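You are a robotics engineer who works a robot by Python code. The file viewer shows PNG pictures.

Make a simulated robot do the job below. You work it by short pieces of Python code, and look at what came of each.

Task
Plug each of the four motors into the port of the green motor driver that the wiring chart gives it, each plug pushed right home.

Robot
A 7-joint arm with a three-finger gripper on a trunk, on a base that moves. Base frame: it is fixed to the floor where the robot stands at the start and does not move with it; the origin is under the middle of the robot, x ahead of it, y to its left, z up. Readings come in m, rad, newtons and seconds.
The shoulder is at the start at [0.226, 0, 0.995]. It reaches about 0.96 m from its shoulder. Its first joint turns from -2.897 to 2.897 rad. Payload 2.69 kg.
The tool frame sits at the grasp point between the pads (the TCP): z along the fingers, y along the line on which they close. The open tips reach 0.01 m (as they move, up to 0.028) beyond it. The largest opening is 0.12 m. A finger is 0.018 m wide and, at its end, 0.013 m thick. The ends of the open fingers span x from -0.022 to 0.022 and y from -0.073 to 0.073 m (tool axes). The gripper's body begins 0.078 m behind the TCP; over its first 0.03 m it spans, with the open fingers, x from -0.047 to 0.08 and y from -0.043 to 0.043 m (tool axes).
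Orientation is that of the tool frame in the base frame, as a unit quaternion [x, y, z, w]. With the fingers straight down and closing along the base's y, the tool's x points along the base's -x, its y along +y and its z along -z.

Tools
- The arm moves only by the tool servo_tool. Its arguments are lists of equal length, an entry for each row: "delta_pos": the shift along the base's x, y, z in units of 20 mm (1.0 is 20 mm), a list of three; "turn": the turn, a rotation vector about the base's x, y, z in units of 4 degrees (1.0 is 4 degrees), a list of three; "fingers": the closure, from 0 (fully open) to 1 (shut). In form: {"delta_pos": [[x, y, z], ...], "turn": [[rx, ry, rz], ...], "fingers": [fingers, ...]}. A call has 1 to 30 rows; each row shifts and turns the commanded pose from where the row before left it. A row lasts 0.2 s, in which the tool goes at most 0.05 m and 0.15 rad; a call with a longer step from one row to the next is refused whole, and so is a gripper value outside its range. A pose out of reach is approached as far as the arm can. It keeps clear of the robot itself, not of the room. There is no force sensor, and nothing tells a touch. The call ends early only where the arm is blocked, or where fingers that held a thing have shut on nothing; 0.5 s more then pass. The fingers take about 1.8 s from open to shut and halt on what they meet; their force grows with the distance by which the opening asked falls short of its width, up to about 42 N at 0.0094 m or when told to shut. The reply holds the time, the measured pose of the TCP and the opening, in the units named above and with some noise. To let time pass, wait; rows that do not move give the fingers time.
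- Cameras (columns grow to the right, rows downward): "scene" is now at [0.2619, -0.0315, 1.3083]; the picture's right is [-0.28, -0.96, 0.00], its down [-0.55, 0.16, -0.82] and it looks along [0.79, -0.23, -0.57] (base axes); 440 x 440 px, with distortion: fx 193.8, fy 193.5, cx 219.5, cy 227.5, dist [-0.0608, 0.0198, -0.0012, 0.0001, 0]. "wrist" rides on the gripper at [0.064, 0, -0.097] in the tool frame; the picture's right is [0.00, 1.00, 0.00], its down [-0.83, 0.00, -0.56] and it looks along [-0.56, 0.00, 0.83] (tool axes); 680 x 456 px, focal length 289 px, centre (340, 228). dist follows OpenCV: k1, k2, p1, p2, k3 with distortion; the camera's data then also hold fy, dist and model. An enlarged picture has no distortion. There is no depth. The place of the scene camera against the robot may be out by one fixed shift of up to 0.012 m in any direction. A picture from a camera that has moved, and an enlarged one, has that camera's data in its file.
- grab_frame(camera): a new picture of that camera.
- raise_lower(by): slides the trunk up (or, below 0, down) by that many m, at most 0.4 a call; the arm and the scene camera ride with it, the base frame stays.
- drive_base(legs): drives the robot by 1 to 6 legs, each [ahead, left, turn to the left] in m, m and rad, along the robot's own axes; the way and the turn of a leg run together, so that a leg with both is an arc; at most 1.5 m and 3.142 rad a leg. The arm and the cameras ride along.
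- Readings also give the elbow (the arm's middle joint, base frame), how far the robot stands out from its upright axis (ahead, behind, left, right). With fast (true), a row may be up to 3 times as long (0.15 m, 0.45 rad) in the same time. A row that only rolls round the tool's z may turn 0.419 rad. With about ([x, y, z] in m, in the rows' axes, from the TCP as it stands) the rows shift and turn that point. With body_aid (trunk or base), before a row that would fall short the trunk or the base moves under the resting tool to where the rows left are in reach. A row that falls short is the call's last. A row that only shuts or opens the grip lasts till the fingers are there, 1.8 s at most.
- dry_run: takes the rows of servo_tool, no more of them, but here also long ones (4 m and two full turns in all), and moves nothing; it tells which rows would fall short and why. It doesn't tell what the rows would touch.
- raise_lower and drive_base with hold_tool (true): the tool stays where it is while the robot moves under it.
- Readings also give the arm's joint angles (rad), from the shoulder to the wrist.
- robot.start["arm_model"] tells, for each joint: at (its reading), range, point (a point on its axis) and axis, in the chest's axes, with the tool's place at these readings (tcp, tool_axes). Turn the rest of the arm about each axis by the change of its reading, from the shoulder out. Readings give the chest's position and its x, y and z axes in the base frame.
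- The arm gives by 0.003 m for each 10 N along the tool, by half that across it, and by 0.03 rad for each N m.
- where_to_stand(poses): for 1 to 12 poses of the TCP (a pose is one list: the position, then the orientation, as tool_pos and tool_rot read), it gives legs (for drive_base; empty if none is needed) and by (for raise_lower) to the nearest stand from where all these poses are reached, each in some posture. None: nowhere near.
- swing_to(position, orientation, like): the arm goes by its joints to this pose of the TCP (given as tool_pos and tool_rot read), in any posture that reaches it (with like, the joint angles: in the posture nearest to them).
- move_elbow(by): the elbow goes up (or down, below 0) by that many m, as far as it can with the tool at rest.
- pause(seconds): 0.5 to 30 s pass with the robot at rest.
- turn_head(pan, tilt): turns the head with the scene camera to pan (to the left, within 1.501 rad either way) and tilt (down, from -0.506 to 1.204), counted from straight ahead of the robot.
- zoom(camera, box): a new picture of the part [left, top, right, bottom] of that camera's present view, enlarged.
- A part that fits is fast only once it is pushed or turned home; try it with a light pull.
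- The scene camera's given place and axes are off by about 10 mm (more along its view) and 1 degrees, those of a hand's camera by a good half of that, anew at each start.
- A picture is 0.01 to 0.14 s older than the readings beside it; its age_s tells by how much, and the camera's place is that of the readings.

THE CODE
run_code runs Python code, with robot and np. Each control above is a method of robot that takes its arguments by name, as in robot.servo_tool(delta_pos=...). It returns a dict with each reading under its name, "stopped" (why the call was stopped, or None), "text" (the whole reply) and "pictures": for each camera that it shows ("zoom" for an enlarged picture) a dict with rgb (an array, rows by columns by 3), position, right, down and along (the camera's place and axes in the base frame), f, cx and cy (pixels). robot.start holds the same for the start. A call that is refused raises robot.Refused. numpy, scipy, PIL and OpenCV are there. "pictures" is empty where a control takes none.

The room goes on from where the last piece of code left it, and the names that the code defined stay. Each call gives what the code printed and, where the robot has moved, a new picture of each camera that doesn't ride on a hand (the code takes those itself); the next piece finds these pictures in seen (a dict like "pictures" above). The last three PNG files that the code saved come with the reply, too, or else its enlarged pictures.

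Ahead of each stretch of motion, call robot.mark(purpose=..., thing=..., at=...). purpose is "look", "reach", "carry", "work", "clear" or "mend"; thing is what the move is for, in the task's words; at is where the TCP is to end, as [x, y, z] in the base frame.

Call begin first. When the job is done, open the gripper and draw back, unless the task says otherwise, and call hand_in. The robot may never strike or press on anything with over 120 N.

Request:
begin()

```text
The code runs in /workdir/runs/start0.
clock: 0.0
tool_pos: [0.5651, -0.102, 1.0223]
tool_rot: [0.001, 1.0, -0.001, -0.001]
opening: 0.1198
joint angles: [-0.798, 1.866, 0.993, 2.026, 1.021, 1.92, 1.726]
elbow: [0.4819, 0.2222, 1.1186]
trunk travel left (down, up): [-0.572, 0.042]
robot x, y, heading: [0.0023, 0.0013, -0.002]
stands out: [0.612, 0.306, 0.306, 0.306]
chest position: [0.1263, -0.0001, 0.9937]
chest axes: [[1.0, 0.0, 0.0], [0.0, 1.0, 0.0], [0.0, 0.0, 1.0]]
head pan, tilt: [-0.288, 0.607]
at 0 s; pictures: scene
```

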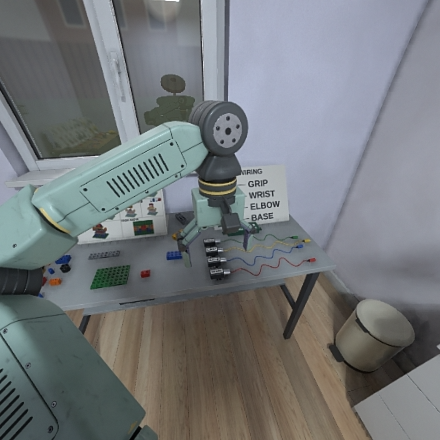

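```python
from PIL import Image
print(robot.start.keys())
print(robot.start['arm_model'])
def save(p,name):
    Image.fromarray(p['rgb']).save(name)
r=robot.zoom(camera='scene',box=[190,155,330,295]); z1=r['pictures']['zoom']; save(z1,'z1.png')
print({k:v for k,v in z1.items() if k!='rgb'}, z1['rgb'].shape)
r=robot.grab_frame(camera='wrist'); w0=r['pictures']['wrist']; save(w0,'w0.png')
print({k:v for k,v in w0.items() if k!='rgb'})
print(r['text'])
```

```text
dict_keys(['stopped', 'text', 'clock', 'tool_pos', 'tool_rot', 'opening', 'joint angles', 'elbow', 'trunk travel left (down, up)', 'robot x, y, heading', 'stands out', 'chest position', 'chest axes', 'head pan, tilt', 'pictures', 'arm_model'])
{'at': [-0.79692, 1.86488, 0.99239, 2.02563, 1.02189, 1.92021, 1.72578], 'range': [[-2.86234, 2.86234], [-1.15192, 2.16421], [-2.56563, 2.56563], [0.03491, 2.56563], [-2.86234, 2.86234], [-2.00713, 2.00713], [-3.00197, 3.00197]], 'point': [[0.1, 0.0, 0.1], [0.1, 0.0, 0.0], [0.1722, 0.0739, 0.0313], [0.358, 0.2218, 0.1228], [0.4035, 0.1257, 0.1796], [0.4389, -0.1015, 0.2635], [0.4389, -0.1016, 0.1935]], 'axis': [[0.0, 0.0, -1.0], [0.7152, -0.6989, 0.0], [0.6689, 0.6845, 0.2899], [0.5607, -0.2085, -0.8014], [0.1447, -0.9282, 0.3427], [0.9881, 0.154, 0.0001], [0.0002, -0.0004, -1.0]], 'slides': [False, False, False, False, False, False, False], 'tcp': [0.4389, -0.1016, 0.0281], 'tool_axes': [[-1.0, 0.0003, -0.0002], [0.0003, 1.0, -0.0004], [0.0002, -0.0004, -1.0]]}
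{'position': array([ 0.2619, -0.0315,  1.3083]), 'right': array([-0.2848, -0.9586,  0.    ]), 'down': array([-0.5467,  0.1624, -0.8214]), 'along': array([ 0.7874, -0.234 , -0.5703]), 'f': 593.4, 'cx': 92.0, 'cy': 227.3, 'age_s': 0.074} (440, 440, 3)
{'position': array([ 0.5009, -0.1021,  1.1194]), 'right': array([-0.0028,  1.    , -0.0014]), 'down': array([0.8308, 0.0032, 0.5565]), 'along': array([ 5.565e-01,  4.000e-04, -8.308e-01]), 'f': 289.1, 'cx': 340.0, 'cy': 228.0, 'age_s': 0.077}
taken
at 0 s; pictures: z1.png, w0.png
```

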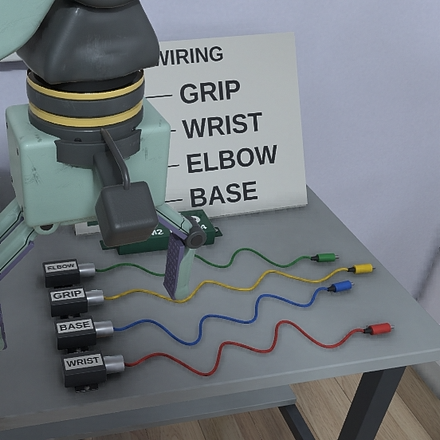

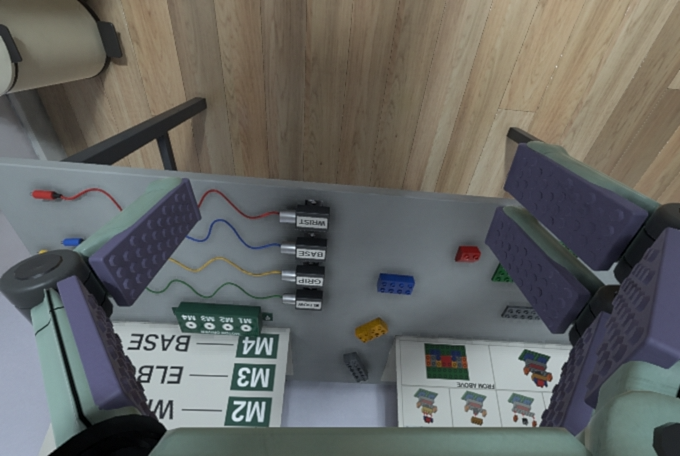

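```python
def zoom(cam,box,name,rot=False):
    r=robot.zoom(camera=cam,box=box); p=r['pictures']['zoom']
    im=Image.fromarray(p['rgb'])
    if rot: im=im.rotate(180)
    im.save(name); print(name,p['rgb'].shape,{k:v for k,v in p.items() if k!='rgb'})
    return p
zd=zoom('wrist',[160,280,290,367],'a.png')
zc=zoom('wrist',[100,250,380,437],'b.png',True)
zp=zoom('scene',[275,225,325,275],'c.png')
```

```text
a.png (456, 680, 3) {'position': array([ 0.5009, -0.1021,  1.1194]), 'right': array([-0.0028,  1.    , -0.0014]), 'down': array([0.8308, 0.0032, 0.5565]), 'along': array([ 5.565e-01,  4.000e-04, -8.308e-01]), 'f': 1512.0, 'cx': 941.5, 'cy': -271.5, 'age_s': 0.077}
b.png (456, 680, 3) {'position': array([ 0.5009, -0.1021,  1.1194]), 'right': array([-0.0028,  1.    , -0.0014]), 'down': array([0.8308, 0.0032, 0.5565]), 'along': array([ 5.565e-01,  4.000e-04, -8.308e-01]), 'f': 702.0, 'cx': 582.9, 'cy': -52.5, 'age_s': 0.077}
c.png (440, 440, 3) {'position': array([ 0.2619, -0.0315,  1.3083]), 'right': array([-0.2848, -0.9586,  0.    ]), 'down': array([-0.5467,  0.1624, -0.8214]), 'along': array([ 0.7874, -0.234 , -0.5703]), 'f': 1641.2, 'cx': -472.3, 'cy': 24.4, 'age_s': 0.074}
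at 0 s; pictures: a.png, b.png, c.png
```

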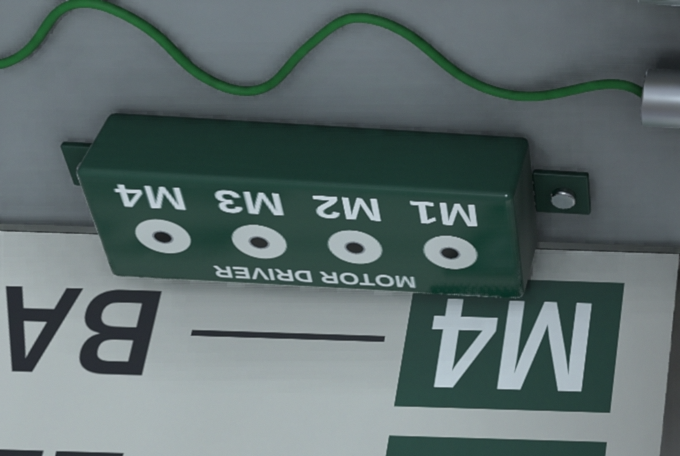

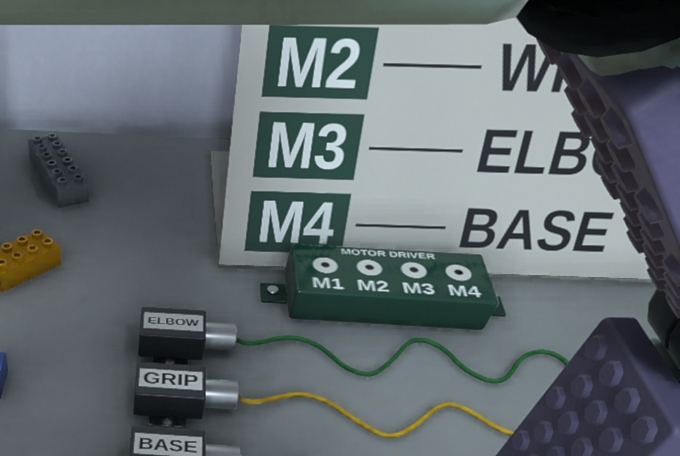

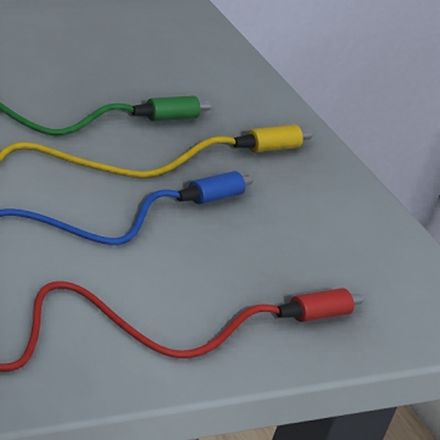

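```python
zw1=zoom('wrist',[10,170,140,257],'a.png')
zw2=zoom('wrist',[230,190,420,317],'b.png')
zs2=zoom('scene',[195,212,268,285],'c.png')
```

```text
a.png (456, 680, 3) {'position': array([ 0.5009, -0.1021,  1.1194]), 'right': array([-0.0028,  1.    , -0.0014]), 'down': array([0.8308, 0.0032, 0.5565]), 'along': array([ 5.565e-01,  4.000e-04, -8.308e-01]), 'f': 1512.0, 'cx': 1726.2, 'cy': 303.8, 'age_s': 0.077}
b.png (456, 680, 3) {'position': array([ 0.5009, -0.1021,  1.1194]), 'right': array([-0.0028,  1.    , -0.0014]), 'down': array([0.8308, 0.0032, 0.5565]), 'along': array([ 5.565e-01,  4.000e-04, -8.308e-01]), 'f': 1034.5, 'cx': 393.7, 'cy': 136.7, 'age_s': 0.077}
c.png (440, 440, 3) {'position': array([ 0.2619, -0.0315,  1.3083]), 'right': array([-0.2848, -0.9586,  0.    ]), 'down': array([-0.5467,  0.1624, -0.8214]), 'along': array([ 0.7874, -0.234 , -0.5703]), 'f': 1156.3, 'cx': 147.4, 'cy': 92.8, 'age_s': 0.074}
at 0 s; pictures: a.png, b.png, c.png
```

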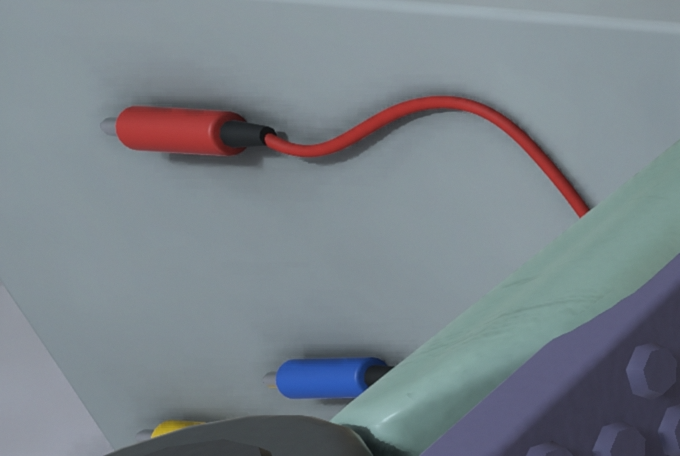

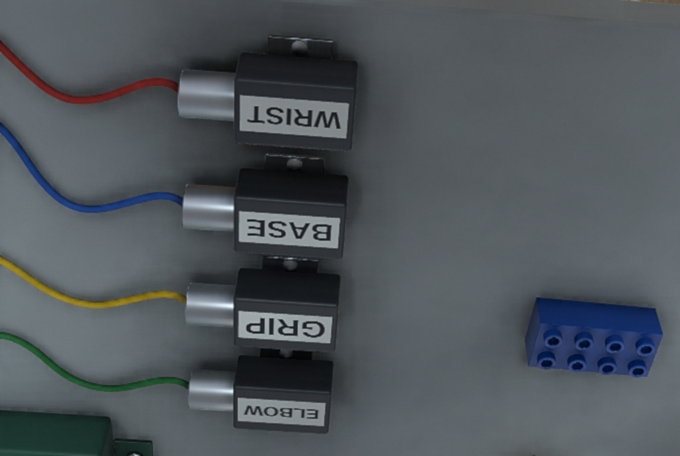

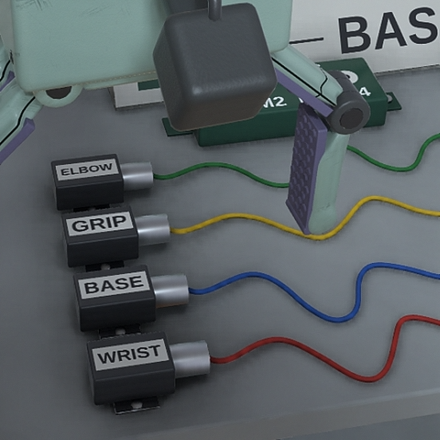

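```python
from scipy.spatial.transform import Rotation as Rot
np.set_printoptions(precision=4,suppress=True,linewidth=150)
def ray(p,u,v):
    d=np.array(p['along'])+np.array(p['right'])*(u-p['cx'])/p['f']+np.array(p['down'])*(v-p['cy'])/p['f']
    return np.array(p['position']),d/np.linalg.norm(d)
def tri(*obs):
    A=np.zeros((3,3));b=np.zeros(3);rs=[ray(*o) for o in obs]
    for o,d in rs:
        M=np.eye(3)-np.outer(d,d);A+=M;b+=M@o
    x=np.linalg.solve(A,b)
    return x,[round(float(np.linalg.norm(np.cross(x-o,d))),4) for o,d in rs]
def onz(p,u,v,z):
    o,d=ray(p,u,v);return o+d*(z-o[2])/d[2]
def proj(p,X):
    q=np.array(X)-p['position'];z=q@p['along']
    return np.array([p['cx']+p['f']*(q@p['right'])/z,p['cy']+p['f']*(q@p['down'])/z])
print('red ctr',tri((zw1,178,130),(zp,326,305)))
print('red relief end',tri((zw1,268,137),(zp,279,311)))
print('blue ctr',tri((zw1,326,379),(zp,219,187)))
print('red exit',tri((zw2,178,88),(zs2,211,359)))
print('blue exit',tri((zw2,183,201),(zs2,190,291)))
print('yel exit',tri((zw2,186,298),(zs2,171,231)))
print('green exit',tri((zw2,189,384),(zs2,154,177)))
print('screw',tri((zw2,300,46),(zs2,136,406)))
print('wrist label',tri((zw2,294,117),(zs2,129,353)))
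print('elbow label',tri((zw2,283,412),(zs2,87,169)))
```

```text
red ctr (array([ 0.7234, -0.59  ,  0.7055]), [0.0097, 0.0097])
red relief end (array([ 0.7247, -0.5615,  0.7077]), [0.0101, 0.0101])
blue ctr (array([ 0.8312, -0.6088,  0.6914]), [0.0095, 0.0095])
red exit (array([ 0.6777, -0.1826,  0.8225]), [0.0088, 0.0088])
blue exit (array([ 0.6918, -0.1746,  0.8648]), [0.0084, 0.0084])
yel exit (array([ 0.6677, -0.1573,  0.934 ]), [0.0067, 0.0067])
green exit (array([ 0.5854, -0.1271,  1.0381]), [0.0035, 0.0035])
screw (array([ 0.6663, -0.139 ,  0.8132]), [0.0061, 0.0061])
wrist label (array([ 0.6702, -0.1373,  0.8512]), [0.0054, 0.0054])
elbow label (array([ 0.6624, -0.1231,  0.9799]), [0.0018, 0.0018])
at 0 s; pictures: none, as the robot has not moved
```

```python
for zt in (0.70,0.74):
    print('zt',zt)
    for n,uv in dict(green=(175,108),yellow=(278,139),blue=(219,187),red=(326,305)).items():
        print(n,onz(zp,*uv,zt+0.007))
    print('red w',onz(zw1,178,130,zt+.007),'blue w',onz(zw1,326,379,zt+.007))
    print('red tip/front/back/relief',[onz(zw1,*uv,zt+.007) for uv in [(101,126),(128,128),(230,134),(268,137)]], 'dia',onz(zw1,178,108,zt+.007)-onz(zw1,178,153,zt+.007))
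    for n,uv in dict(M1=(450,253),M2=(354,248),M3=(259,242),M4=(163,237)).items():
        print(n,onz(zd,*uv,zt+0.03))
    print('front bottom',onz(zd,110,114,zt),onz(zd,528,138,zt))
    for h in (0.025,0.03,0.035): print('front top',h,onz(zd,78,168,zt+h),onz(zd,514,192,zt+h))
    print('chart bottom',onz(zd,0,230,zt),onz(zd,675,252,zt))
    print('motors',[onz(zw2,*uv,zt+.012) for uv in [(178,88),(183,201),(186,298),(189,384)]])
    print('motors s',[onz(zs2,*uv,zt+.012) for uv in [(211,359),(190,291),(171,231),(154,177)]])
    print('table edge',onz(w0,0,158,zt),onz(w0,500,198,zt))
zoom('scene',[220,140,440,360],'a.png');
zoom('scene',[225,160,295,230],'b.png');
zoom('wrist',[180,360,320,454],'c.png',True);
```

```text
zt 0.7
green [ 0.8977 -0.6246  0.707 ]
yellow [ 0.8549 -0.6646  0.707 ]
blue [ 0.8278 -0.6051  0.707 ]
red [ 0.7318 -0.6005  0.707 ]
red w [ 0.715  -0.5748  0.707 ] blue w [ 0.8097 -0.5781  0.707 ]
red tip/front/back/relief [array([ 0.7138, -0.5975,  0.707 ]), array([ 0.7144, -0.5897,  0.707 ]), array([ 0.7164, -0.5596,  0.707 ]), array([ 0.7173, -0.5485,  0.707 ])] dia [-0.0154  0.0087  0.    ]
M1 [ 1.0176 -0.2998  0.73  ]
M2 [ 1.0146 -0.338   0.73  ]
M3 [ 1.011  -0.3753  0.73  ]
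M4 [ 1.0081 -0.4131  0.73  ]
front bottom [ 0.9701 -0.4365  0.7   ] [ 0.9836 -0.2701  0.7   ]
front top 0.025 [ 0.9728 -0.4384  0.725 ] [ 0.9863 -0.2703  0.725 ]
front top 0.03 [ 0.9668 -0.4341  0.73  ] [ 0.9801 -0.2681  0.73  ]
front top 0.035 [ 0.9609 -0.4299  0.735 ] [ 0.9739 -0.266   0.735 ]
chart bottom [ 1.0428 -0.5058  0.7   ] [ 1.0562 -0.217   0.7   ]
motors [array([ 0.7472, -0.2011,  0.712 ]), array([ 0.8125, -0.206 ,  0.712 ]), array([ 0.877 , -0.2116,  0.712 ]), array([ 0.9423, -0.217 ,  0.712 ])]
motors s [array([ 0.7691, -0.2273,  0.712 ]), array([ 0.8348, -0.234 ,  0.712 ]), array([ 0.9008, -0.2404,  0.712 ]), array([ 0.9678, -0.2469,  0.712 ])]
table edge [ 0.6569 -0.614   0.7   ] [0.722  0.1589 0.7   ]
zt 0.74
green [ 0.8554 -0.5852  0.747 ]
yellow [ 0.8155 -0.6225  0.747 ]
blue [ 0.7901 -0.567   0.747 ]
red [ 0.7005 -0.5626  0.747 ]
red w [ 0.6943 -0.5289  0.747 ] blue w [ 0.7798 -0.5319  0.747 ]
red tip/front/back/relief [array([ 0.6931, -0.5495,  0.747 ]), array([ 0.6937, -0.5424,  0.747 ]), array([ 0.6955, -0.5153,  0.747 ]), array([ 0.6964, -0.5052,  0.747 ])] dia [-0.0139  0.0079  0.    ]
M1 [ 0.9645 -0.2795  0.77  ]
M2 [ 0.9618 -0.3137  0.77  ]
M3 [ 0.9586 -0.3473  0.77  ]
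M4 [ 0.956  -0.3811  0.77  ]
front bottom [ 0.9254 -0.4046  0.74  ] [ 0.9376 -0.254   0.74  ]
front top 0.025 [ 0.925  -0.4043  0.765 ] [ 0.937  -0.2532  0.765 ]
front top 0.03 [ 0.919 -0.4    0.77 ] [ 0.9309 -0.2511  0.77  ]
front top 0.035 [ 0.913  -0.3957  0.775 ] [ 0.9247 -0.249   0.775 ]
chart bottom [ 0.9911 -0.4673  0.74  ] [ 1.0033 -0.206   0.74  ]
motors [array([ 0.723 , -0.1914,  0.752 ]), array([ 0.7819, -0.1958,  0.752 ]), array([ 0.8401, -0.2008,  0.752 ]), array([ 0.8989, -0.2057,  0.752 ])]
motors s [array([ 0.735 , -0.2142,  0.752 ]), array([ 0.7964, -0.2204,  0.752 ]), array([ 0.858 , -0.2264,  0.752 ]), array([ 0.9205, -0.2325,  0.752 ])]
table edge [ 0.6421 -0.5652  0.74  ] [0.7009 0.134  0.74  ]
a.png (440, 440, 3) {'position': array([ 0.2619, -0.0315,  1.3083]), 'right': array([-0.2848, -0.9586,  0.    ]), 'down': array([-0.5467,  0.1624, -0.8214]), 'along': array([ 0.7874, -0.234 , -0.5703]), 'f': 369.4, 'cx': -1.0, 'cy': 174.1, 'age_s': 0.074}
b.png (440, 440, 3) {'position': array([ 0.2619, -0.0315,  1.3083]), 'right': array([-0.2848, -0.9586,  0.    ]), 'down': array([-0.5467,  0.1624, -0.8214]), 'along': array([ 0.7874, -0.234 , -0.5703]), 'f': 1198.4, 'cx': -34.1, 'cy': 423.9, 'age_s': 0.074}
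c.png (456, 680, 3) {'position': array([ 0.5009, -0.1021,  1.1194]), 'right': array([-0.0028,  1.    , -0.0014]), 'down': array([0.8308, 0.0032, 0.5565]), 'along': array([ 0.5565,  0.0004, -0.8308]), 'f': 1402.2, 'cx': 776.6, 'cy': -640.3, 'age_s': 0.077}
at 0 s; pictures: a.png, b.png, c.png
```

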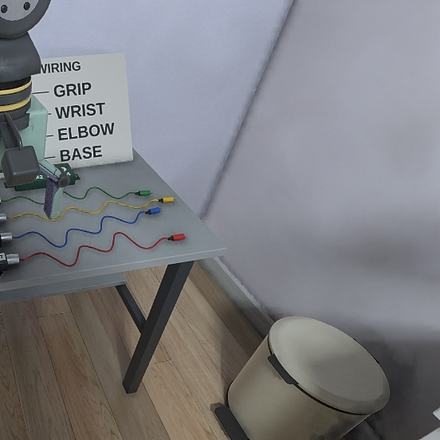

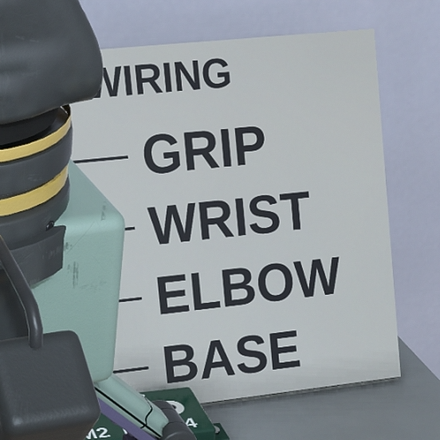

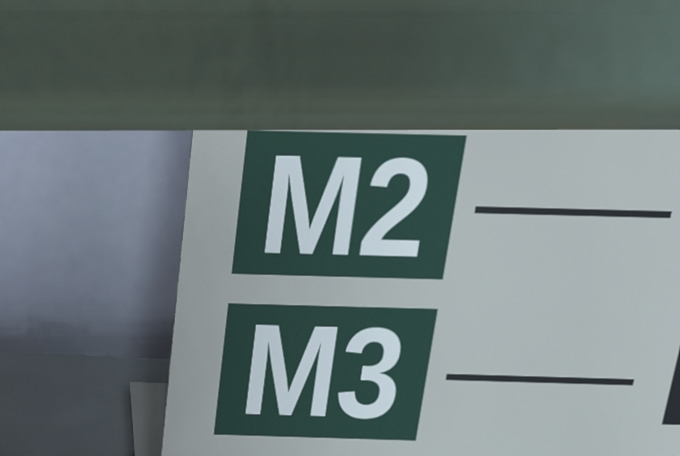

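```python
import cv2
s0=robot.start['pictures']['scene']
print({k:v for k,v in s0.items() if k!='rgb'})
def sray(p,u,v):
    K=np.array([[p['f'],0,p['cx']],[0,p.get('fy',p['f']),p['cy']],[0,0,1]])
    xy=cv2.undistortPoints(np.array([[[u,v]]],float),K,np.array(p['dist'],float))[0,0]
    d=p['along']+p['right']*xy[0]+p['down']*xy[1]
    return p['position'],d/np.linalg.norm(d)
def sonz(p,u,v,z):
    o,d=sray(p,u,v);return o+d*(z-o[2])/d[2]
print('leg',sonz(s0,287,338,0),'bin',sonz(s0,332,350,0),sonz(s0,360,372,0),'corner',sonz(s0,345,292,0))
for z in (0,0.3,0.5,0.75): print('white',z,sonz(s0,354,405,z),sonz(s0,438,356,z),sonz(s0,372,439,z))
zoom('scene',[300,300,440,440],'a.png');
def Rfrom(x,z):
    x=np.array(x,float);z=np.array(z,float);z/=np.linalg.norm(z);x-=z*(x@z);x/=np.linalg.norm(x)
    return Rot.from_matrix(np.c_[x,np.cross(z,x),z])
def Rpick(a,th):
    a=np.array([a[0],a[1],0.]);a/=np.linalg.norm(a);t=np.radians(th);Z=np.array([0,0,1.])
    return Rfrom(-np.cos(t)*a-np.sin(t)*Z,-np.cos(t)*Z+np.sin(t)*a)
def Rins(yaw,th):
    y=np.radians(yaw);t=np.radians(th);h=np.array([np.cos(y),np.sin(y),0]);Z=np.array([0,0,1.])
    return Rfrom(np.sin(t)*h+np.cos(t)*Z,np.cos(t)*h-np.sin(t)*Z)
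poses=[[0.82,-0.62,0.75,*Rpick([0,-1],5).as_quat()],[0.70,-0.55,0.75,*Rpick([0,-1],5).as_quat()],[0.97,-0.3,0.78,*Rins(30,5).as_quat()],[0.96,-0.4,0.78,*Rins(30,5).as_quat()]]
print(robot.where_to_stand(poses=[[float(x) for x in p] for p in poses])['text'])
```

```text
{'position': array([ 0.2619, -0.0315,  1.3083]), 'right': array([-0.2848, -0.9586,  0.    ]), 'down': array([-0.5467,  0.1624, -0.8214]), 'along': array([ 0.7874, -0.234 , -0.5703]), 'f': 193.8, 'cx': 219.5, 'cy': 227.5, 'fy': 193.5, 'dist': array([-0.0608,  0.0198, -0.0012,  0.0001,  0.    ]), 'model': 'radial', 'age_s': 0.074}
leg [ 0.7156 -0.63    0.    ] bin [ 0.5628 -0.8615  0.    ] [ 0.4151 -0.931   0.    ] corner [ 0.8903 -1.2852  0.    ]
white 0 [ 0.3113 -0.7762  0.    ] [ 0.3411 -1.4646  0.    ] [ 0.1976 -0.7558  0.    ]
white 0.3 [ 0.2999 -0.6054  0.3   ] [ 0.3229 -1.136   0.3   ] [ 0.2123 -0.5898  0.3   ]
white 0.5 [ 0.2924 -0.4916  0.5   ] [ 0.3108 -0.9169  0.5   ] [ 0.2222 -0.479   0.5   ]
white 0.75 [ 0.283  -0.3493  0.75  ] [ 0.2957 -0.6431  0.75  ] [ 0.2344 -0.3406  0.75  ]
a.png (440, 440, 3) {'position': array([ 0.2619, -0.0315,  1.3083]), 'right': array([-0.2848, -0.9586,  0.    ]), 'down': array([-0.5467,  0.1624, -0.8214]), 'along': array([ 0.7874, -0.234 , -0.5703]), 'f': 567.9, 'cx': -239.4, 'cy': -217.2, 'age_s': 0.074}
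legs: [[0.15, -0.225, 0.0]]
by: 0.0
at 0 s; pictures: scene, a.png
```

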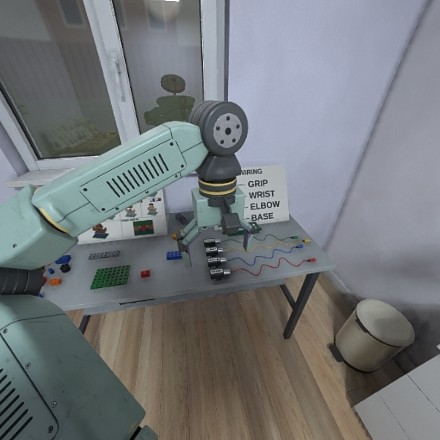

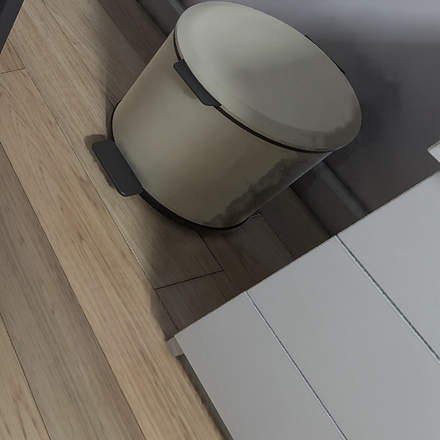

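```python
AM=robot.start['arm_model']; q0=np.array(AM['at']); RNG=np.array(AM['range'])
PT=np.array(AM['point']); AX=np.array(AM['axis']); AX/=np.linalg.norm(AX,axis=1)[:,None]
def fk(q,chest):
    R=np.eye(3);t=np.zeros(3);pts=[];axs=[]
    for i in range(7):
        pts.append(R@PT[i]+t+chest);axs.append(R@AX[i])
        Ri=Rot.from_rotvec(AX[i]*(q[i]-q0[i])).as_matrix()
        t=t+R@(PT[i]-Ri@PT[i]);R=R@Ri
    return R@np.array(AM['tcp'])+t+chest,R@np.array(AM['tool_axes']).T,np.array(pts),np.array(axs)
def ik(q,p,Rt,chest,it=30):
    q=q.copy()
    for k in range(it):
        x,R,pts,axs=fk(q,chest)
        e=np.r_[p-x,Rot.from_matrix(Rt.as_matrix()@R.T).as_rotvec()]
        if np.linalg.norm(e)<1e-4:break
        J=np.r_[np.cross(axs,x-pts).T,axs.T]
        q=np.clip(q+J.T@np.linalg.solve(J@J.T+1e-4*np.eye(6),e),RNG[:,0],RNG[:,1])
    return q,np.linalg.norm(e)
def simpath(q,chest,wps):
    x,R,_,_=fk(q,chest);R=Rot.from_matrix(R)
    for n,p,Rt in wps:
        p=np.array(p);rv=(Rt*R.inv()).as_rotvec();me=0
        for s in np.linspace(0,1,30)[1:]:
            q,e=ik(q,x+(p-x)*s,Rot.from_rotvec(rv*s)*R,chest);me=max(me,e)
        x,R=p,Rt;pts=fk(q,chest)[2]
        print('  ',n,q.round(2),'err %.4f'%me,'elbow',pts[3].round(2),'wrist',pts[5].round(2))
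Rp=Rpick([-.08,-1],5);Ri=Rins(30,5)
wps=[('Y',[.83,-.62,.75],Rp),('M1',[.99,-.29,.78],Ri),('R',[.71,-.55,.75],Rp),('M2',[.99,-.325,.78],Ri),('G',[.87,-.58,.75],Rp),('M3',[.985,-.36,.78],Ri),('B',[.80,-.56,.75],Rp),('M4',[.98,-.4,.78],Ri)]
for b in [(0.15,-0.25),(0.12,-0.32),(0.2,-0.3)]:
    print(b);simpath(q0,np.array([0.1263+b[0],b[1],0.9937]),wps)
```

```text
(0.15, -0.25)
   Y [-0.1   1.55  1.57  1.5   1.57  1.48  3.  ] err 0.3841 elbow [ 0.74 -0.25  0.99] wrist [ 0.83 -0.6   0.98]
   M1 [0.11 2.13 2.57 1.92 2.3  1.49 3.  ] err 0.6955 elbow [ 0.69 -0.3   1.16] wrist [ 0.75 -0.5   0.86]
   R [-0.32  1.61  1.62  2.04  1.57  1.43  3.  ] err 0.6588 elbow [ 0.73 -0.17  1.01] wrist [ 0.71 -0.53  0.98]
   M2 [0.18 2.11 2.57 1.87 2.23 1.5  3.  ] err 0.7112 elbow [ 0.69 -0.33  1.15] wrist [ 0.75 -0.53  0.86]
   G [-0.17  1.54  1.56  1.46  1.57  1.5   3.  ] err 0.6882 elbow [ 0.74 -0.22  0.98] wrist [ 0.87 -0.56  0.98]
   M3 [0.25 2.08 2.57 1.82 2.17 1.53 3.  ] err 0.7209 elbow [ 0.69 -0.35  1.14] wrist [ 0.74 -0.56  0.86]
   B [-0.28  1.56  1.58  1.75  1.57  1.47  3.  ] err 0.6923 elbow [ 0.73 -0.18  0.99] wrist [ 0.8  -0.54  0.98]
   M4 [0.32 2.05 2.57 1.74 2.1  1.55 3.  ] err 0.7396 elbow [ 0.69 -0.37  1.13] wrist [ 0.73 -0.6   0.85]
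(0.12, -0.32)
   Y [-0.26  1.54  1.56  1.57  1.57  1.5   3.  ] err 0.4855 elbow [ 0.7  -0.26  0.98] wrist [ 0.83 -0.6   0.98]
   M1 [-0.03  2.15  2.57  1.92  2.44  1.39  3.  ] err 0.7338 elbow [ 0.66 -0.33  1.16] wrist [ 0.76 -0.52  0.87]
   R [-0.53  1.59  1.6   2.09  1.57  1.45  3.  ] err 0.6995 elbow [ 0.68 -0.17  1.  ] wrist [ 0.71 -0.53  0.98]
   M2 [0.04 2.13 2.57 1.88 2.37 1.41 3.  ] err 0.7445 elbow [ 0.67 -0.35  1.16] wrist [ 0.75 -0.55  0.87]
   G [-0.32  1.53  1.55  1.49  1.57  1.51  3.  ] err 0.7248 elbow [ 0.7  -0.24  0.98] wrist [ 0.87 -0.56  0.98]
   M3 [0.11 2.11 2.57 1.85 2.29 1.44 3.  ] err 0.7482 elbow [ 0.67 -0.37  1.15] wrist [ 0.74 -0.58  0.87]
   B [-0.45  1.55  1.57  1.79  1.57  1.49  3.  ] err 0.7206 elbow [ 0.69 -0.2   0.98] wrist [ 0.8  -0.54  0.98]
   M4 [0.19 2.09 2.57 1.79 2.22 1.47 3.  ] err 0.7583 elbow [ 0.66 -0.4   1.15] wrist [ 0.74 -0.61  0.86]
(0.2, -0.3)
   Y [-0.26  1.56  1.59  1.8   1.57  1.47  3.  ] err 0.2563 elbow [ 0.78 -0.24  0.99] wrist [ 0.83 -0.6   0.98]
   M1 [-0.01  2.16  2.57  2.13  2.42  1.59  3.  ] err 0.5893 elbow [ 0.74 -0.32  1.17] wrist [ 0.76 -0.49  0.85]
   R [-0.45  1.68  1.65  2.28  1.55  1.35  2.98] err 0.5420 elbow [ 0.76 -0.17  1.03] wrist [ 0.71 -0.53  0.98]
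   M2 [0.07 2.14 2.57 2.09 2.34 1.6  3.  ] err 0.5900 elbow [ 0.74 -0.34  1.16] wrist [ 0.76 -0.52  0.85]
   G [-0.35  1.55  1.58  1.75  1.57  1.48  3.  ] err 0.5586 elbow [ 0.78 -0.21  0.99] wrist [ 0.87 -0.56  0.98]
   M3 [0.15 2.13 2.57 2.05 2.26 1.62 3.  ] err 0.5867 elbow [ 0.74 -0.37  1.16] wrist [ 0.75 -0.55  0.85]
   B [-0.44  1.58  1.6   2.01  1.57  1.45  3.  ] err 0.5517 elbow [ 0.77 -0.18  1.  ] wrist [ 0.8  -0.54  0.98]
   M4 [0.24 2.11 2.57 1.99 2.17 1.63 3.  ] err 0.5917 elbow [ 0.74 -0.39  1.15] wrist [ 0.74 -0.59  0.85]
at 0 s; pictures: none, as the robot has not moved
```

```python
for b in [(0.15,-0.28)]:
    ch=np.array([0.1263+b[0],b[1],0.9937])
    for nm,qs in dict(a=[-0.3,1.9,1.9,1.5,1.57,1.2,-2.7],b=[-0.3,1.9,1.9,1.5,-1.57,-1.2,0.4],c=[1.4,1.9,-1.9,1.5,-1.57,1.2,-1.5],d=[1.4,1.9,-1.9,1.5,1.57,-1.2,1.5]).items():
        q,e=ik(np.array(qs),np.array([.80,-.58,.90]),Rp,ch,100);print(b,nm,q.round(2),e)
        simpath(q,ch,wps)
```

```text
(0.15, -0.28) a [-0.31  2.03  1.6   1.7   1.1   1.4  -2.85] 2.657527043295097e-05
   Y [-0.14  1.81  1.84  1.58  1.3   1.22 -2.86] err 0.0001 elbow [ 0.73 -0.26  1.07] wrist [ 0.83 -0.6   0.98]
   M1 [-0.21  1.97  2.57  1.92  2.61  1.66 -2.63] err 0.0001 elbow [ 0.72 -0.23  1.11] wrist [ 0.79 -0.41  0.8 ]
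   R [-0.26  2.16  2.02  2.11  1.15  0.84 -3.  ] err 0.1090 elbow [ 0.68 -0.23  1.18] wrist [ 0.71 -0.53  0.98]
   M2 [-0.12  1.96  2.57  1.88  2.54  1.68 -2.63] err 0.0392 elbow [ 0.72 -0.26  1.1 ] wrist [ 0.79 -0.44  0.8 ]
   G [-0.24  1.68  1.7   1.53  1.43  1.36 -2.76] err 0.0000 elbow [ 0.73 -0.23  1.03] wrist [ 0.87 -0.56  0.98]
   M3 [-0.05  1.95  2.56  1.85  2.48  1.7  -2.62] err 0.0000 elbow [ 0.72 -0.28  1.1 ] wrist [ 0.78 -0.48  0.8 ]
   B [-0.35  1.7   1.7   1.82  1.46  1.33 -2.94] err 0.0000 elbow [ 0.72 -0.19  1.04] wrist [ 0.8  -0.54  0.98]
   M4 [ 0.04  1.93  2.54  1.8   2.42  1.72 -2.6 ] err 0.0000 elbow [ 0.72 -0.31  1.09] wrist [ 0.78 -0.52  0.8 ]
(0.15, -0.28) b [-0.31  2.03  1.6   1.7  -2.04 -1.4   0.29] 2.0464115928291224e-05
   Y [-0.14  1.81  1.84  1.58 -1.84 -1.22  0.28] err 0.0001 elbow [ 0.73 -0.26  1.07] wrist [ 0.83 -0.6   0.98]
   M1 [-0.21  1.97  2.57  1.92 -0.53 -1.66  0.51] err 0.0001 elbow [ 0.72 -0.23  1.11] wrist [ 0.79 -0.41  0.8 ]
   R [-0.41  1.68  1.66  2.1  -1.62 -1.36 -0.04] err 0.0000 elbow [ 0.72 -0.17  1.03] wrist [ 0.71 -0.53  0.98]
   M2 [-0.13  1.96  2.55  1.88 -0.59 -1.68  0.52] err 0.0000 elbow [ 0.72 -0.25  1.1 ] wrist [ 0.79 -0.44  0.8 ]
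   G [-0.24  1.66  1.69  1.53 -1.7  -1.38  0.38] err 0.0000 elbow [ 0.73 -0.23  1.02] wrist [ 0.87 -0.56  0.98]
   M3 [-0.06  1.94  2.54  1.85 -0.65 -1.71  0.53] err 0.0000 elbow [ 0.72 -0.28  1.1 ] wrist [ 0.78 -0.48  0.8 ]
   B [-0.35  1.68  1.68  1.82 -1.67 -1.35  0.2 ] err 0.0000 elbow [ 0.72 -0.19  1.03] wrist [ 0.8  -0.54  0.98]
   M4 [ 0.03  1.93  2.53  1.8  -0.71 -1.73  0.55] err 0.0000 elbow [ 0.72 -0.31  1.09] wrist [ 0.78 -0.52  0.8 ]
(0.15, -0.28) c [ 1.47  2.07 -1.65  1.7  -1.16  1.46 -1.31] 1.4261952660800548e-05
   Y [ 1.36  1.85 -1.88  1.58 -1.37  1.29 -1.33] err 0.0001 elbow [ 0.48 -0.61  1.08] wrist [ 0.83 -0.6   0.98]
   M1 [ 1.23  1.5  -2.04  1.92 -1.17 -0.4  -0.58] err 0.0000 elbow [ 0.53 -0.61  0.95] wrist [ 0.79 -0.41  0.8 ]
   R [ 1.62  2.   -1.86  2.11 -1.41  1.16 -1.09] err 0.0001 elbow [ 0.39 -0.61  1.13] wrist [ 0.71 -0.53  0.98]
   M2 [ 1.39  1.24 -1.85  1.88 -1.34 -0.08 -0.63] err 0.0000 elbow [ 0.47 -0.61  0.87] wrist [ 0.79 -0.44  0.8 ]
   G [ 1.24  1.82 -1.86  1.53 -1.39  1.32 -1.25] err 0.0001 elbow [ 0.52 -0.6   1.07] wrist [ 0.87 -0.56  0.98]
   M3 [ 1.49  1.03 -1.7   1.85 -1.27  0.19 -0.86] err 0.0000 elbow [ 0.44 -0.58  0.81] wrist [ 0.78 -0.48  0.8 ]
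   B [ 1.41  1.89 -1.85  1.82 -1.4   1.27 -1.14] err 0.0000 elbow [ 0.47 -0.62  1.1 ] wrist [ 0.8  -0.54  0.98]
   M4 [ 1.54  0.98 -1.62  1.8  -1.14  0.33 -1.03] err 0.0000 elbow [ 0.42 -0.58  0.79] wrist [ 0.78 -0.52  0.8 ]
(0.15, -0.28) d [ 1.47  2.07 -1.65  1.7   1.98 -1.46  1.84] 1.8833977255018998e-05
   Y [ 1.36  1.85 -1.88  1.58  1.77 -1.29  1.82] err 0.0001 elbow [ 0.48 -0.61  1.08] wrist [ 0.83 -0.6   0.98]
   M1 [ 1.23  1.5  -2.04  1.92  1.97  0.4   2.56] err 0.0001 elbow [ 0.53 -0.61  0.95] wrist [ 0.79 -0.41  0.8 ]
   R [ 1.62  2.   -1.86  2.1   1.74 -1.16  2.05] err 0.0001 elbow [ 0.39 -0.61  1.13] wrist [ 0.71 -0.53  0.98]
   M2 [ 1.39  1.24 -1.85  1.88  1.8   0.07  2.51] err 0.0000 elbow [ 0.47 -0.61  0.87] wrist [ 0.79 -0.44  0.8 ]
   G [ 1.24  1.82 -1.86  1.53  1.76 -1.32  1.89] err 0.0001 elbow [ 0.52 -0.6   1.07] wrist [ 0.87 -0.56  0.98]
   M3 [ 1.49  1.03 -1.7   1.85  1.88 -0.19  2.28] err 0.0000 elbow [ 0.44 -0.58  0.81] wrist [ 0.78 -0.48  0.8 ]
   B [ 1.41  1.89 -1.85  1.82  1.74 -1.27  2.  ] err 0.0000 elbow [ 0.47 -0.62  1.1 ] wrist [ 0.8  -0.54  0.98]
   M4 [ 1.54  0.98 -1.62  1.8   2.   -0.33  2.11] err 0.0000 elbow [ 0.42 -0.58  0.79] wrist [ 0.78 -0.52  0.8 ]
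at 0 s; pictures: none, as the robot has not moved
```

```python
robot.mark(purpose='reach',thing='plug of the GRIP motor',at=[0.705,-0.38,1.022])
r=robot.drive_base(legs=[[0.14,-0.28,0.0]]);print(r['text'])
r=robot.grab_frame(camera='wrist'); w1=r['pictures']['wrist']; save(w1,'w1.png'); print(r.keys())
```

```text
clock: 2.8
tool_pos: [0.7007, -0.3842, 1.0227]
tool_rot: [0.003, 1.0, 0.0, 0.0]
opening: 0.1198
joint angles: [-0.798, 1.866, 0.993, 2.025, 1.021, 1.92, 1.726]
elbow: [0.622, -0.0597, 1.1193]
trunk travel left (down, up): [-0.572, 0.042]
robot x, y, heading: [0.1355, -0.28, -0.008]
stands out: [0.612, 0.306, 0.306, 0.306]
chest position: [0.2634, -0.2806, 0.9945]
chest axes: [[1.0, -0.0045, 0.0002], [0.0045, 1.0, -0.0004], [-0.0002, 0.0004, 1.0]]
head pan, tilt: [-0.29, 0.607]
dict_keys(['stopped', 'text', 'taken', 'pictures'])
at 3 s; pictures: scene, w1.png
```

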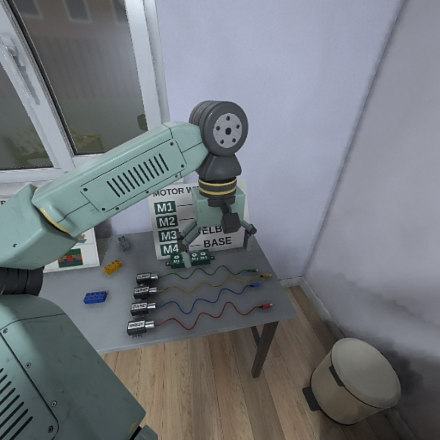

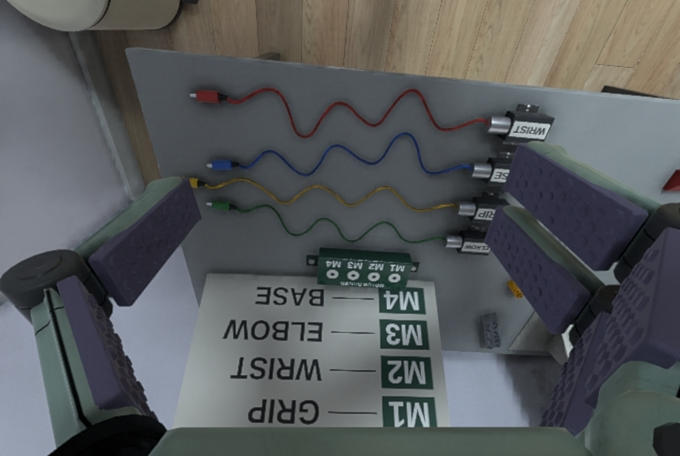

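```python
zd1=zoom('wrist',[300,230,424,313],'a.png')
zr1=zoom('wrist',[165,60,279,136],'b.png')
zb1=zoom('wrist',[165,145,279,221],'c.png')
```

```text
a.png (456, 680, 3) {'position': array([ 0.6392, -0.3845,  1.1205]), 'right': array([-0.0002,  1.    , -0.0005]), 'down': array([0.8305, 0.0003, 0.5572]), 'along': array([ 0.5572, -0.0003, -0.8305]), 'f': 1585.1, 'cx': 219.4, 'cy': -10.5, 'age_s': 0.073}
b.png (456, 680, 3) {'position': array([ 0.6392, -0.3845,  1.1205]), 'right': array([-0.0002,  1.    , -0.0005]), 'down': array([0.8305, 0.0003, 0.5572]), 'along': array([ 0.5572, -0.0003, -0.8305]), 'f': 1724.2, 'cx': 1043.9, 'cy': 1003.4, 'age_s': 0.073}
c.png (456, 680, 3) {'position': array([ 0.6392, -0.3845,  1.1205]), 'right': array([-0.0002,  1.    , -0.0005]), 'down': array([0.8305, 0.0003, 0.5572]), 'along': array([ 0.5572, -0.0003, -0.8305]), 'f': 1724.2, 'cx': 1043.9, 'cy': 496.4, 'age_s': 0.073}
at 3 s; pictures: a.png, b.png, c.png
```

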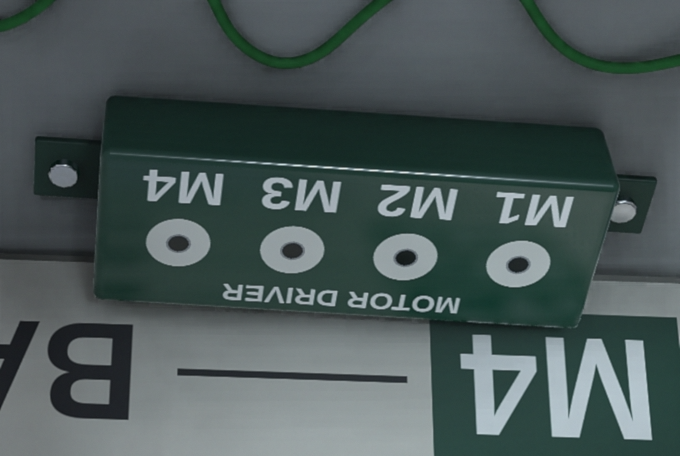

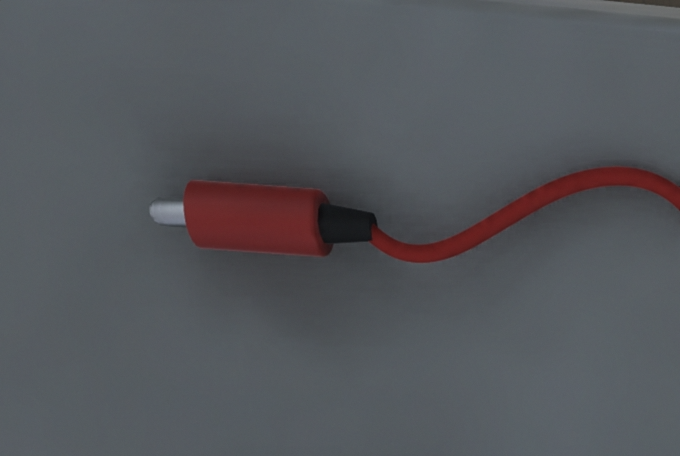

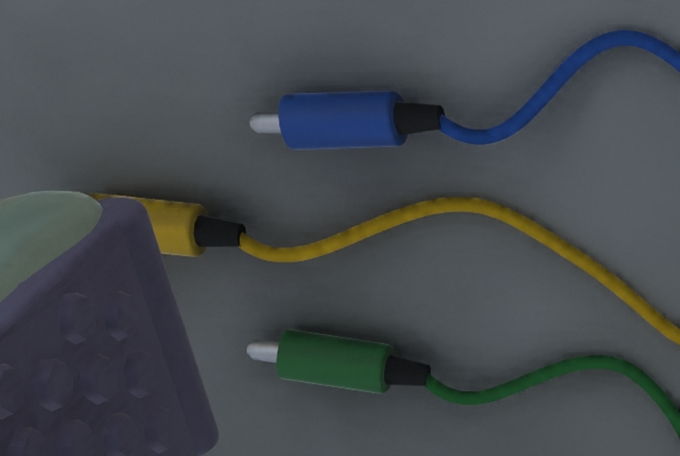

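```python
P0=dict(M1=(450,253),M2=(354,248),M3=(259,242),M4=(163,237));P1=dict(M1=(518.5,264),M2=(405.5,257),M3=(292,250),M4=(178,243))
PORT={}
for k in P0:
    PORT[k],e=tri((zd,*P0[k]),(zd1,*P1[k]));print(k,PORT[k],e)
print('screw',tri((zd,563,200),(zd1,624,212)))
print('tab corner',tri((zd,590,172),(zd1,657,177)),tri((zd,62,142),(zd1,35,137)))
print('red tip',tri((zw1,102,126),(zr1,150,211)),'relief end',tri((zw1,268,137),(zr1,373,228)))
print('blue tip',tri((zw1,264,380),(zb1,250,124)))
print('red cable',tri((zw1,440,103),(zr1,620,176)))
zt=0.70
zs=zoom('scene',[160,190,260,290],'a.png')
zp1=zoom('scene',[225,250,298,323],'b.png')
zf=zoom('wrist',[470,130,680,350],'c.png')
```

```text
M1 [ 0.9922 -0.2897  0.7499] [0.0007, 0.0007]
M2 [ 0.9891 -0.3258  0.7501] [0.0006, 0.0006]
M3 [ 0.9868 -0.3619  0.7493] [0.0007, 0.0007]
M4 [ 0.9841 -0.3979  0.7491] [0.0006, 0.0006]
screw (array([ 0.9915, -0.2512,  0.7257]), [0.0009, 0.0009])
tab corner (array([ 0.9816, -0.2404,  0.7198]), [0.0008, 0.0008]) (array([ 0.9654, -0.4448,  0.7193]), [0.0006, 0.0006])
red tip (array([ 0.7027, -0.5718,  0.7282]), [0.0001, 0.0001]) relief end (array([ 0.7061, -0.5258,  0.728 ]), [0.0002, 0.0002])
blue tip (array([ 0.7955, -0.5754,  0.7269]), [0.0002, 0.0002])
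red cable (array([ 0.6964, -0.4731,  0.7254]), [0.0001, 0.0001])
a.png (440, 440, 3) {'position': array([ 0.3994, -0.3129,  1.3083]), 'right': array([-0.2892, -0.9573,  0.0003]), 'down': array([-0.5457,  0.1646, -0.8217]), 'along': array([ 0.7865, -0.2378, -0.57  ]), 'f': 842.3, 'cx': 262.0, 'cy': 164.1, 'age_s': 0.103}
b.png (440, 440, 3) {'position': array([ 0.3994, -0.3129,  1.3083]), 'right': array([-0.2892, -0.9573,  0.0003]), 'down': array([-0.5457,  0.1646, -0.8217]), 'along': array([ 0.7865, -0.2378, -0.57  ]), 'f': 1129.8, 'cx': -30.6, 'cy': -131.6, 'age_s': 0.103}
c.png (456, 680, 3) {'position': array([ 0.6392, -0.3845,  1.1205]), 'right': array([-0.0002,  1.    , -0.0005]), 'down': array([0.8305, 0.0003, 0.5572]), 'along': array([ 0.5572, -0.0003, -0.8305]), 'f': 599.1, 'cx': -24.7, 'cy': 203.1, 'age_s': 0.073}
at 3 s; pictures: a.png, b.png, c.png
```

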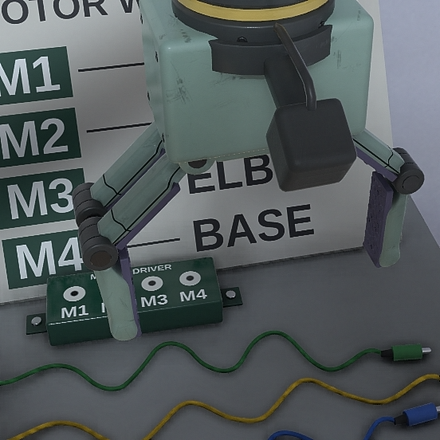

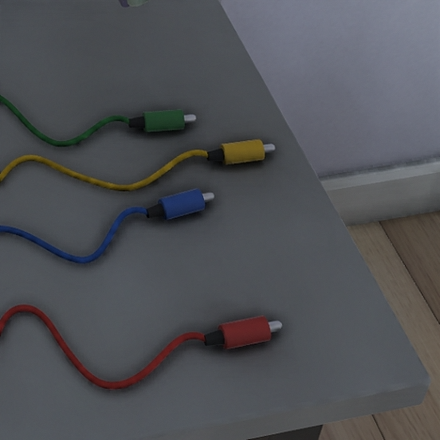

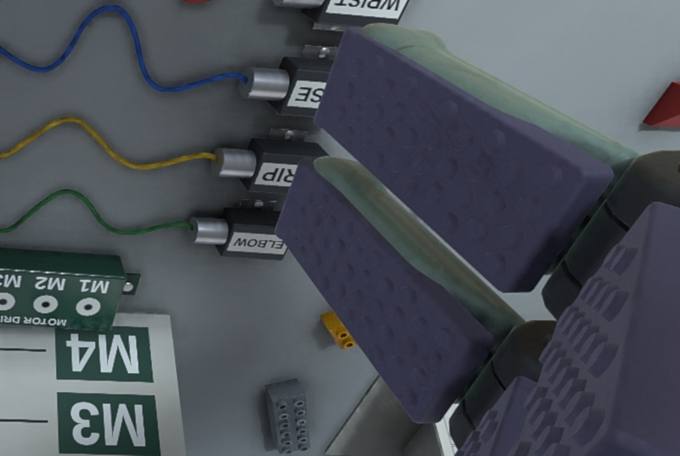

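```python
zt=0.72
def state(r): return np.array(r['tool_pos']),Rot.from_quat(r['tool_rot'])
CAMP=np.array([0.064,0,-0.097]);ca=np.arctan2(0.557,0.8306)
CAM=dict(position=CAMP,right=np.array([0,1.,0]),down=np.array([-np.cos(ca),0,-np.sin(ca)]),along=np.array([-np.sin(ca),0,np.cos(ca)]))
def tcam(p): return dict(CAM,f=p['f'],cx=p['cx'],cy=p['cy'])
def ony(p,u,v,y):
    o,d=ray(tcam(p),u,v);return o+d*(y-o[1])/d[1]
print('near finger',[ony(zf,*uv,0.06) for uv in [(346,31),(315,122),(587,178),(503,290)]])
print('far finger',[ony(zf,*uv,0.06) for uv in [(301,162),(277,229),(462,351),(411,418)]])
zf2=zoom('wrist',[60,165,230,315],'a.png')
print('thumb',[ony(w1,*uv,-0.06) for uv in [(190,180),(201,217),(101,256),(130,304)]])
print('red',[onz(zr1,*uv,zt+.007) for uv in [(150,211),(193,213),(324,223),(373,228)]],onz(zr1,260,185,zt+.007)-onz(zr1,262,252,zt+.007))
print('blue',[onz(zb1,*uv,zt+.007) for uv in [(250,124),(286,122),(399,119),(441,118)]])
print('green',[onz(zb1,*uv,zt+.007) for uv in [(247,350),(281,355),(388,368),(428,374)]])
print('yellow',[onz(zb1,*uv,zt+.007) for uv in [(201,230),(243,235)]])
for n,a,b in [('g',(196,118),(129,123)),('y',(275,147),(208,156)),('b',(214,196),(147,213)),('r',(282,325),(205,340))]:
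    A,B=onz(zp1,*a,zt+.007),onz(zp1,*b,zt+.007);print(n,A,B,np.degrees(np.arctan2(*(A-B)[[1,0]])))
print('chart',onz(zd1,0,259,zt),onz(zd1,680,283,zt), tri((w0,271,399),(w1,431,357)),tri((w0,276,336),(w1,424,288)))
```

```text
near finger [array([ 0.0331,  0.06  , -0.0009]), array([ 0.017 ,  0.06  , -0.0011]), array([ 0.0333,  0.06  , -0.0468]), array([ 0.0179,  0.06  , -0.0459])]
far finger [array([ 0.0088,  0.06  , -0.0011]), array([-0.0066,  0.06  , -0.0009]), array([ 0.0077,  0.06  , -0.0458]), array([-0.0065,  0.06  , -0.045 ])]
a.png (456, 680, 3) {'position': array([ 0.6392, -0.3845,  1.1205]), 'right': array([-0.0002,  1.    , -0.0005]), 'down': array([0.8305, 0.0003, 0.5572]), 'along': array([ 0.5572, -0.0003, -0.8305]), 'f': 878.7, 'cx': 932.8, 'cy': 191.5, 'age_s': 0.073}
thumb [array([ 0.0155, -0.06  ,  0.0097]), array([-0.0016, -0.06  ,  0.0093]), array([ 0.0177, -0.06  , -0.0406]), array([-0.    , -0.06  , -0.0405])]
red [array([ 0.7028, -0.5725,  0.727 ]), array([ 0.7032, -0.5635,  0.727 ]), array([ 0.7051, -0.5364,  0.727 ]), array([ 0.7061, -0.5263,  0.727 ])] [-0.013   0.0029  0.    ]
blue [array([ 0.7956, -0.5752,  0.727 ]), array([ 0.7951, -0.5665,  0.727 ]), array([ 0.7944, -0.5392,  0.727 ]), array([ 0.7941, -0.5291,  0.727 ])]
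green [array([ 0.8575, -0.5919,  0.727 ]), array([ 0.8589, -0.5834,  0.727 ]), array([ 0.8628, -0.5563,  0.727 ]), array([ 0.8646, -0.5462,  0.727 ])]
yellow [array([ 0.8234, -0.5946,  0.727 ]), array([ 0.8248, -0.5845,  0.727 ])]
g [ 0.8697 -0.6172  0.727 ] [ 0.8787 -0.5715  0.727 ] -101.21399776430492
y [ 0.8311 -0.6561  0.727 ] [ 0.837  -0.6099  0.727 ] -97.29289793875056
b [ 0.8063 -0.5987  0.727 ] [ 0.8064 -0.5524  0.727 ] -90.23955717417171
r [ 0.7126 -0.594   0.727 ] [ 0.7168 -0.5477  0.727 ] -95.16805277496891
chart [ 1.0194 -0.46    0.72  ] [ 1.0306 -0.2247  0.72  ] (array([ 1.0844, -0.2335,  0.8408]), [0.0003, 0.0003]) (array([ 1.0192, -0.2333,  0.7477]), [0.0003, 0.0003])
at 3 s; pictures: a.png
```

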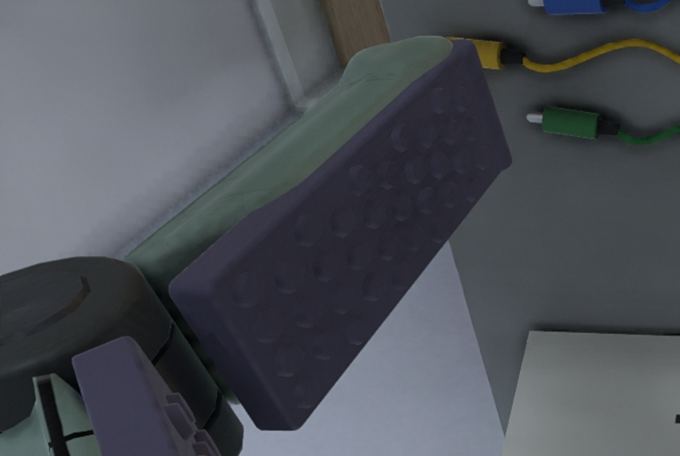

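```python
def rows_between(p0,R0,p1,R1,n):
    dp=(np.array(p1)-p0)/n/0.02; rv=np.degrees((R1*R0.inv()).as_rotvec())/n/4
    return [dp.tolist()]*n,[rv.tolist()]*n
pc=np.array([0.7007,-0.3842,1.0227]);Rc=Rot.from_quat([0.003,1,0,0])
aY=np.array([np.cos(np.radians(-97.5)),np.sin(np.radians(-97.5)),0])
RY=Rpick(aY,5);pY=np.array([0.829,-0.595,0.86])
d,t=rows_between(pc,Rc,pY,RY,12)
print(robot.dry_run(delta_pos=d,turn=t,fingers=[0.5]*12)['text'])
ch=np.array([0.2634,-0.2806,0.9945])
for qs in ([-0.3,1.9,1.9,1.5,-1.57,-1.2,0.4],[-0.5,1.8,1.4,1.5,-1.57,-1.5,0.4]):
    q,e=ik(np.array(qs),pY,RY,ch,100);print(q,e)
    for s in np.linspace(0,1,6):
        x,R,pts,_=fk(q0+(q-q0)*s,ch);print('   ',x.round(2),R[:,2].round(2),pts[3].round(2))
```

```text
would fall short: row 10, 11, 12 (row 10: joint 7 at its end (1 is at the shoulder); short by 0.021 m and 0.122 rad; another posture of the arm reaches the last pose; with body_aid the robot looks for a place from which the rows are in reach)
[-0.2272  1.937   1.6881  1.5583 -1.9761 -1.3859  0.4173] 3.2768814977129426e-06
    [ 0.7  -0.38  1.02] [ 0. -0. -1.] [ 0.62 -0.06  1.12]
    [ 0.62 -0.56  1.08] [-0.5  -0.6  -0.62] [ 0.65 -0.09  1.12]
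    [ 0.69 -0.68  1.21] [-0.36 -0.93  0.03] [ 0.67 -0.13  1.12]
    [ 0.87 -0.73  1.18] [ 0.29 -0.95  0.07] [ 0.68 -0.16  1.12]
    [ 0.94 -0.69  0.99] [ 0.52 -0.63 -0.57] [ 0.69 -0.2   1.12]
    [ 0.83 -0.59  0.86] [-0.01 -0.09 -1.  ] [ 0.7  -0.24  1.12]
[-0.2274  1.7082  1.4548  1.5584 -1.738  -1.6055  0.3527] 1.3610408460218196e-05
    [ 0.7  -0.38  1.02] [ 0. -0. -1.] [ 0.62 -0.06  1.12]
    [ 0.63 -0.57  1.1 ] [-0.46 -0.67 -0.58] [ 0.65 -0.09  1.1 ]
    [ 0.71 -0.67  1.24] [-0.29 -0.95  0.14] [ 0.67 -0.12  1.09]
    [ 0.89 -0.7   1.22] [ 0.38 -0.91  0.18] [ 0.69 -0.16  1.08]
    [ 0.96 -0.68  1.01] [ 0.58 -0.62 -0.53] [ 0.71 -0.19  1.06]
    [ 0.83 -0.59  0.86] [-0.01 -0.09 -1.  ] [ 0.72 -0.23  1.05]
at 3 s; pictures: scene
```

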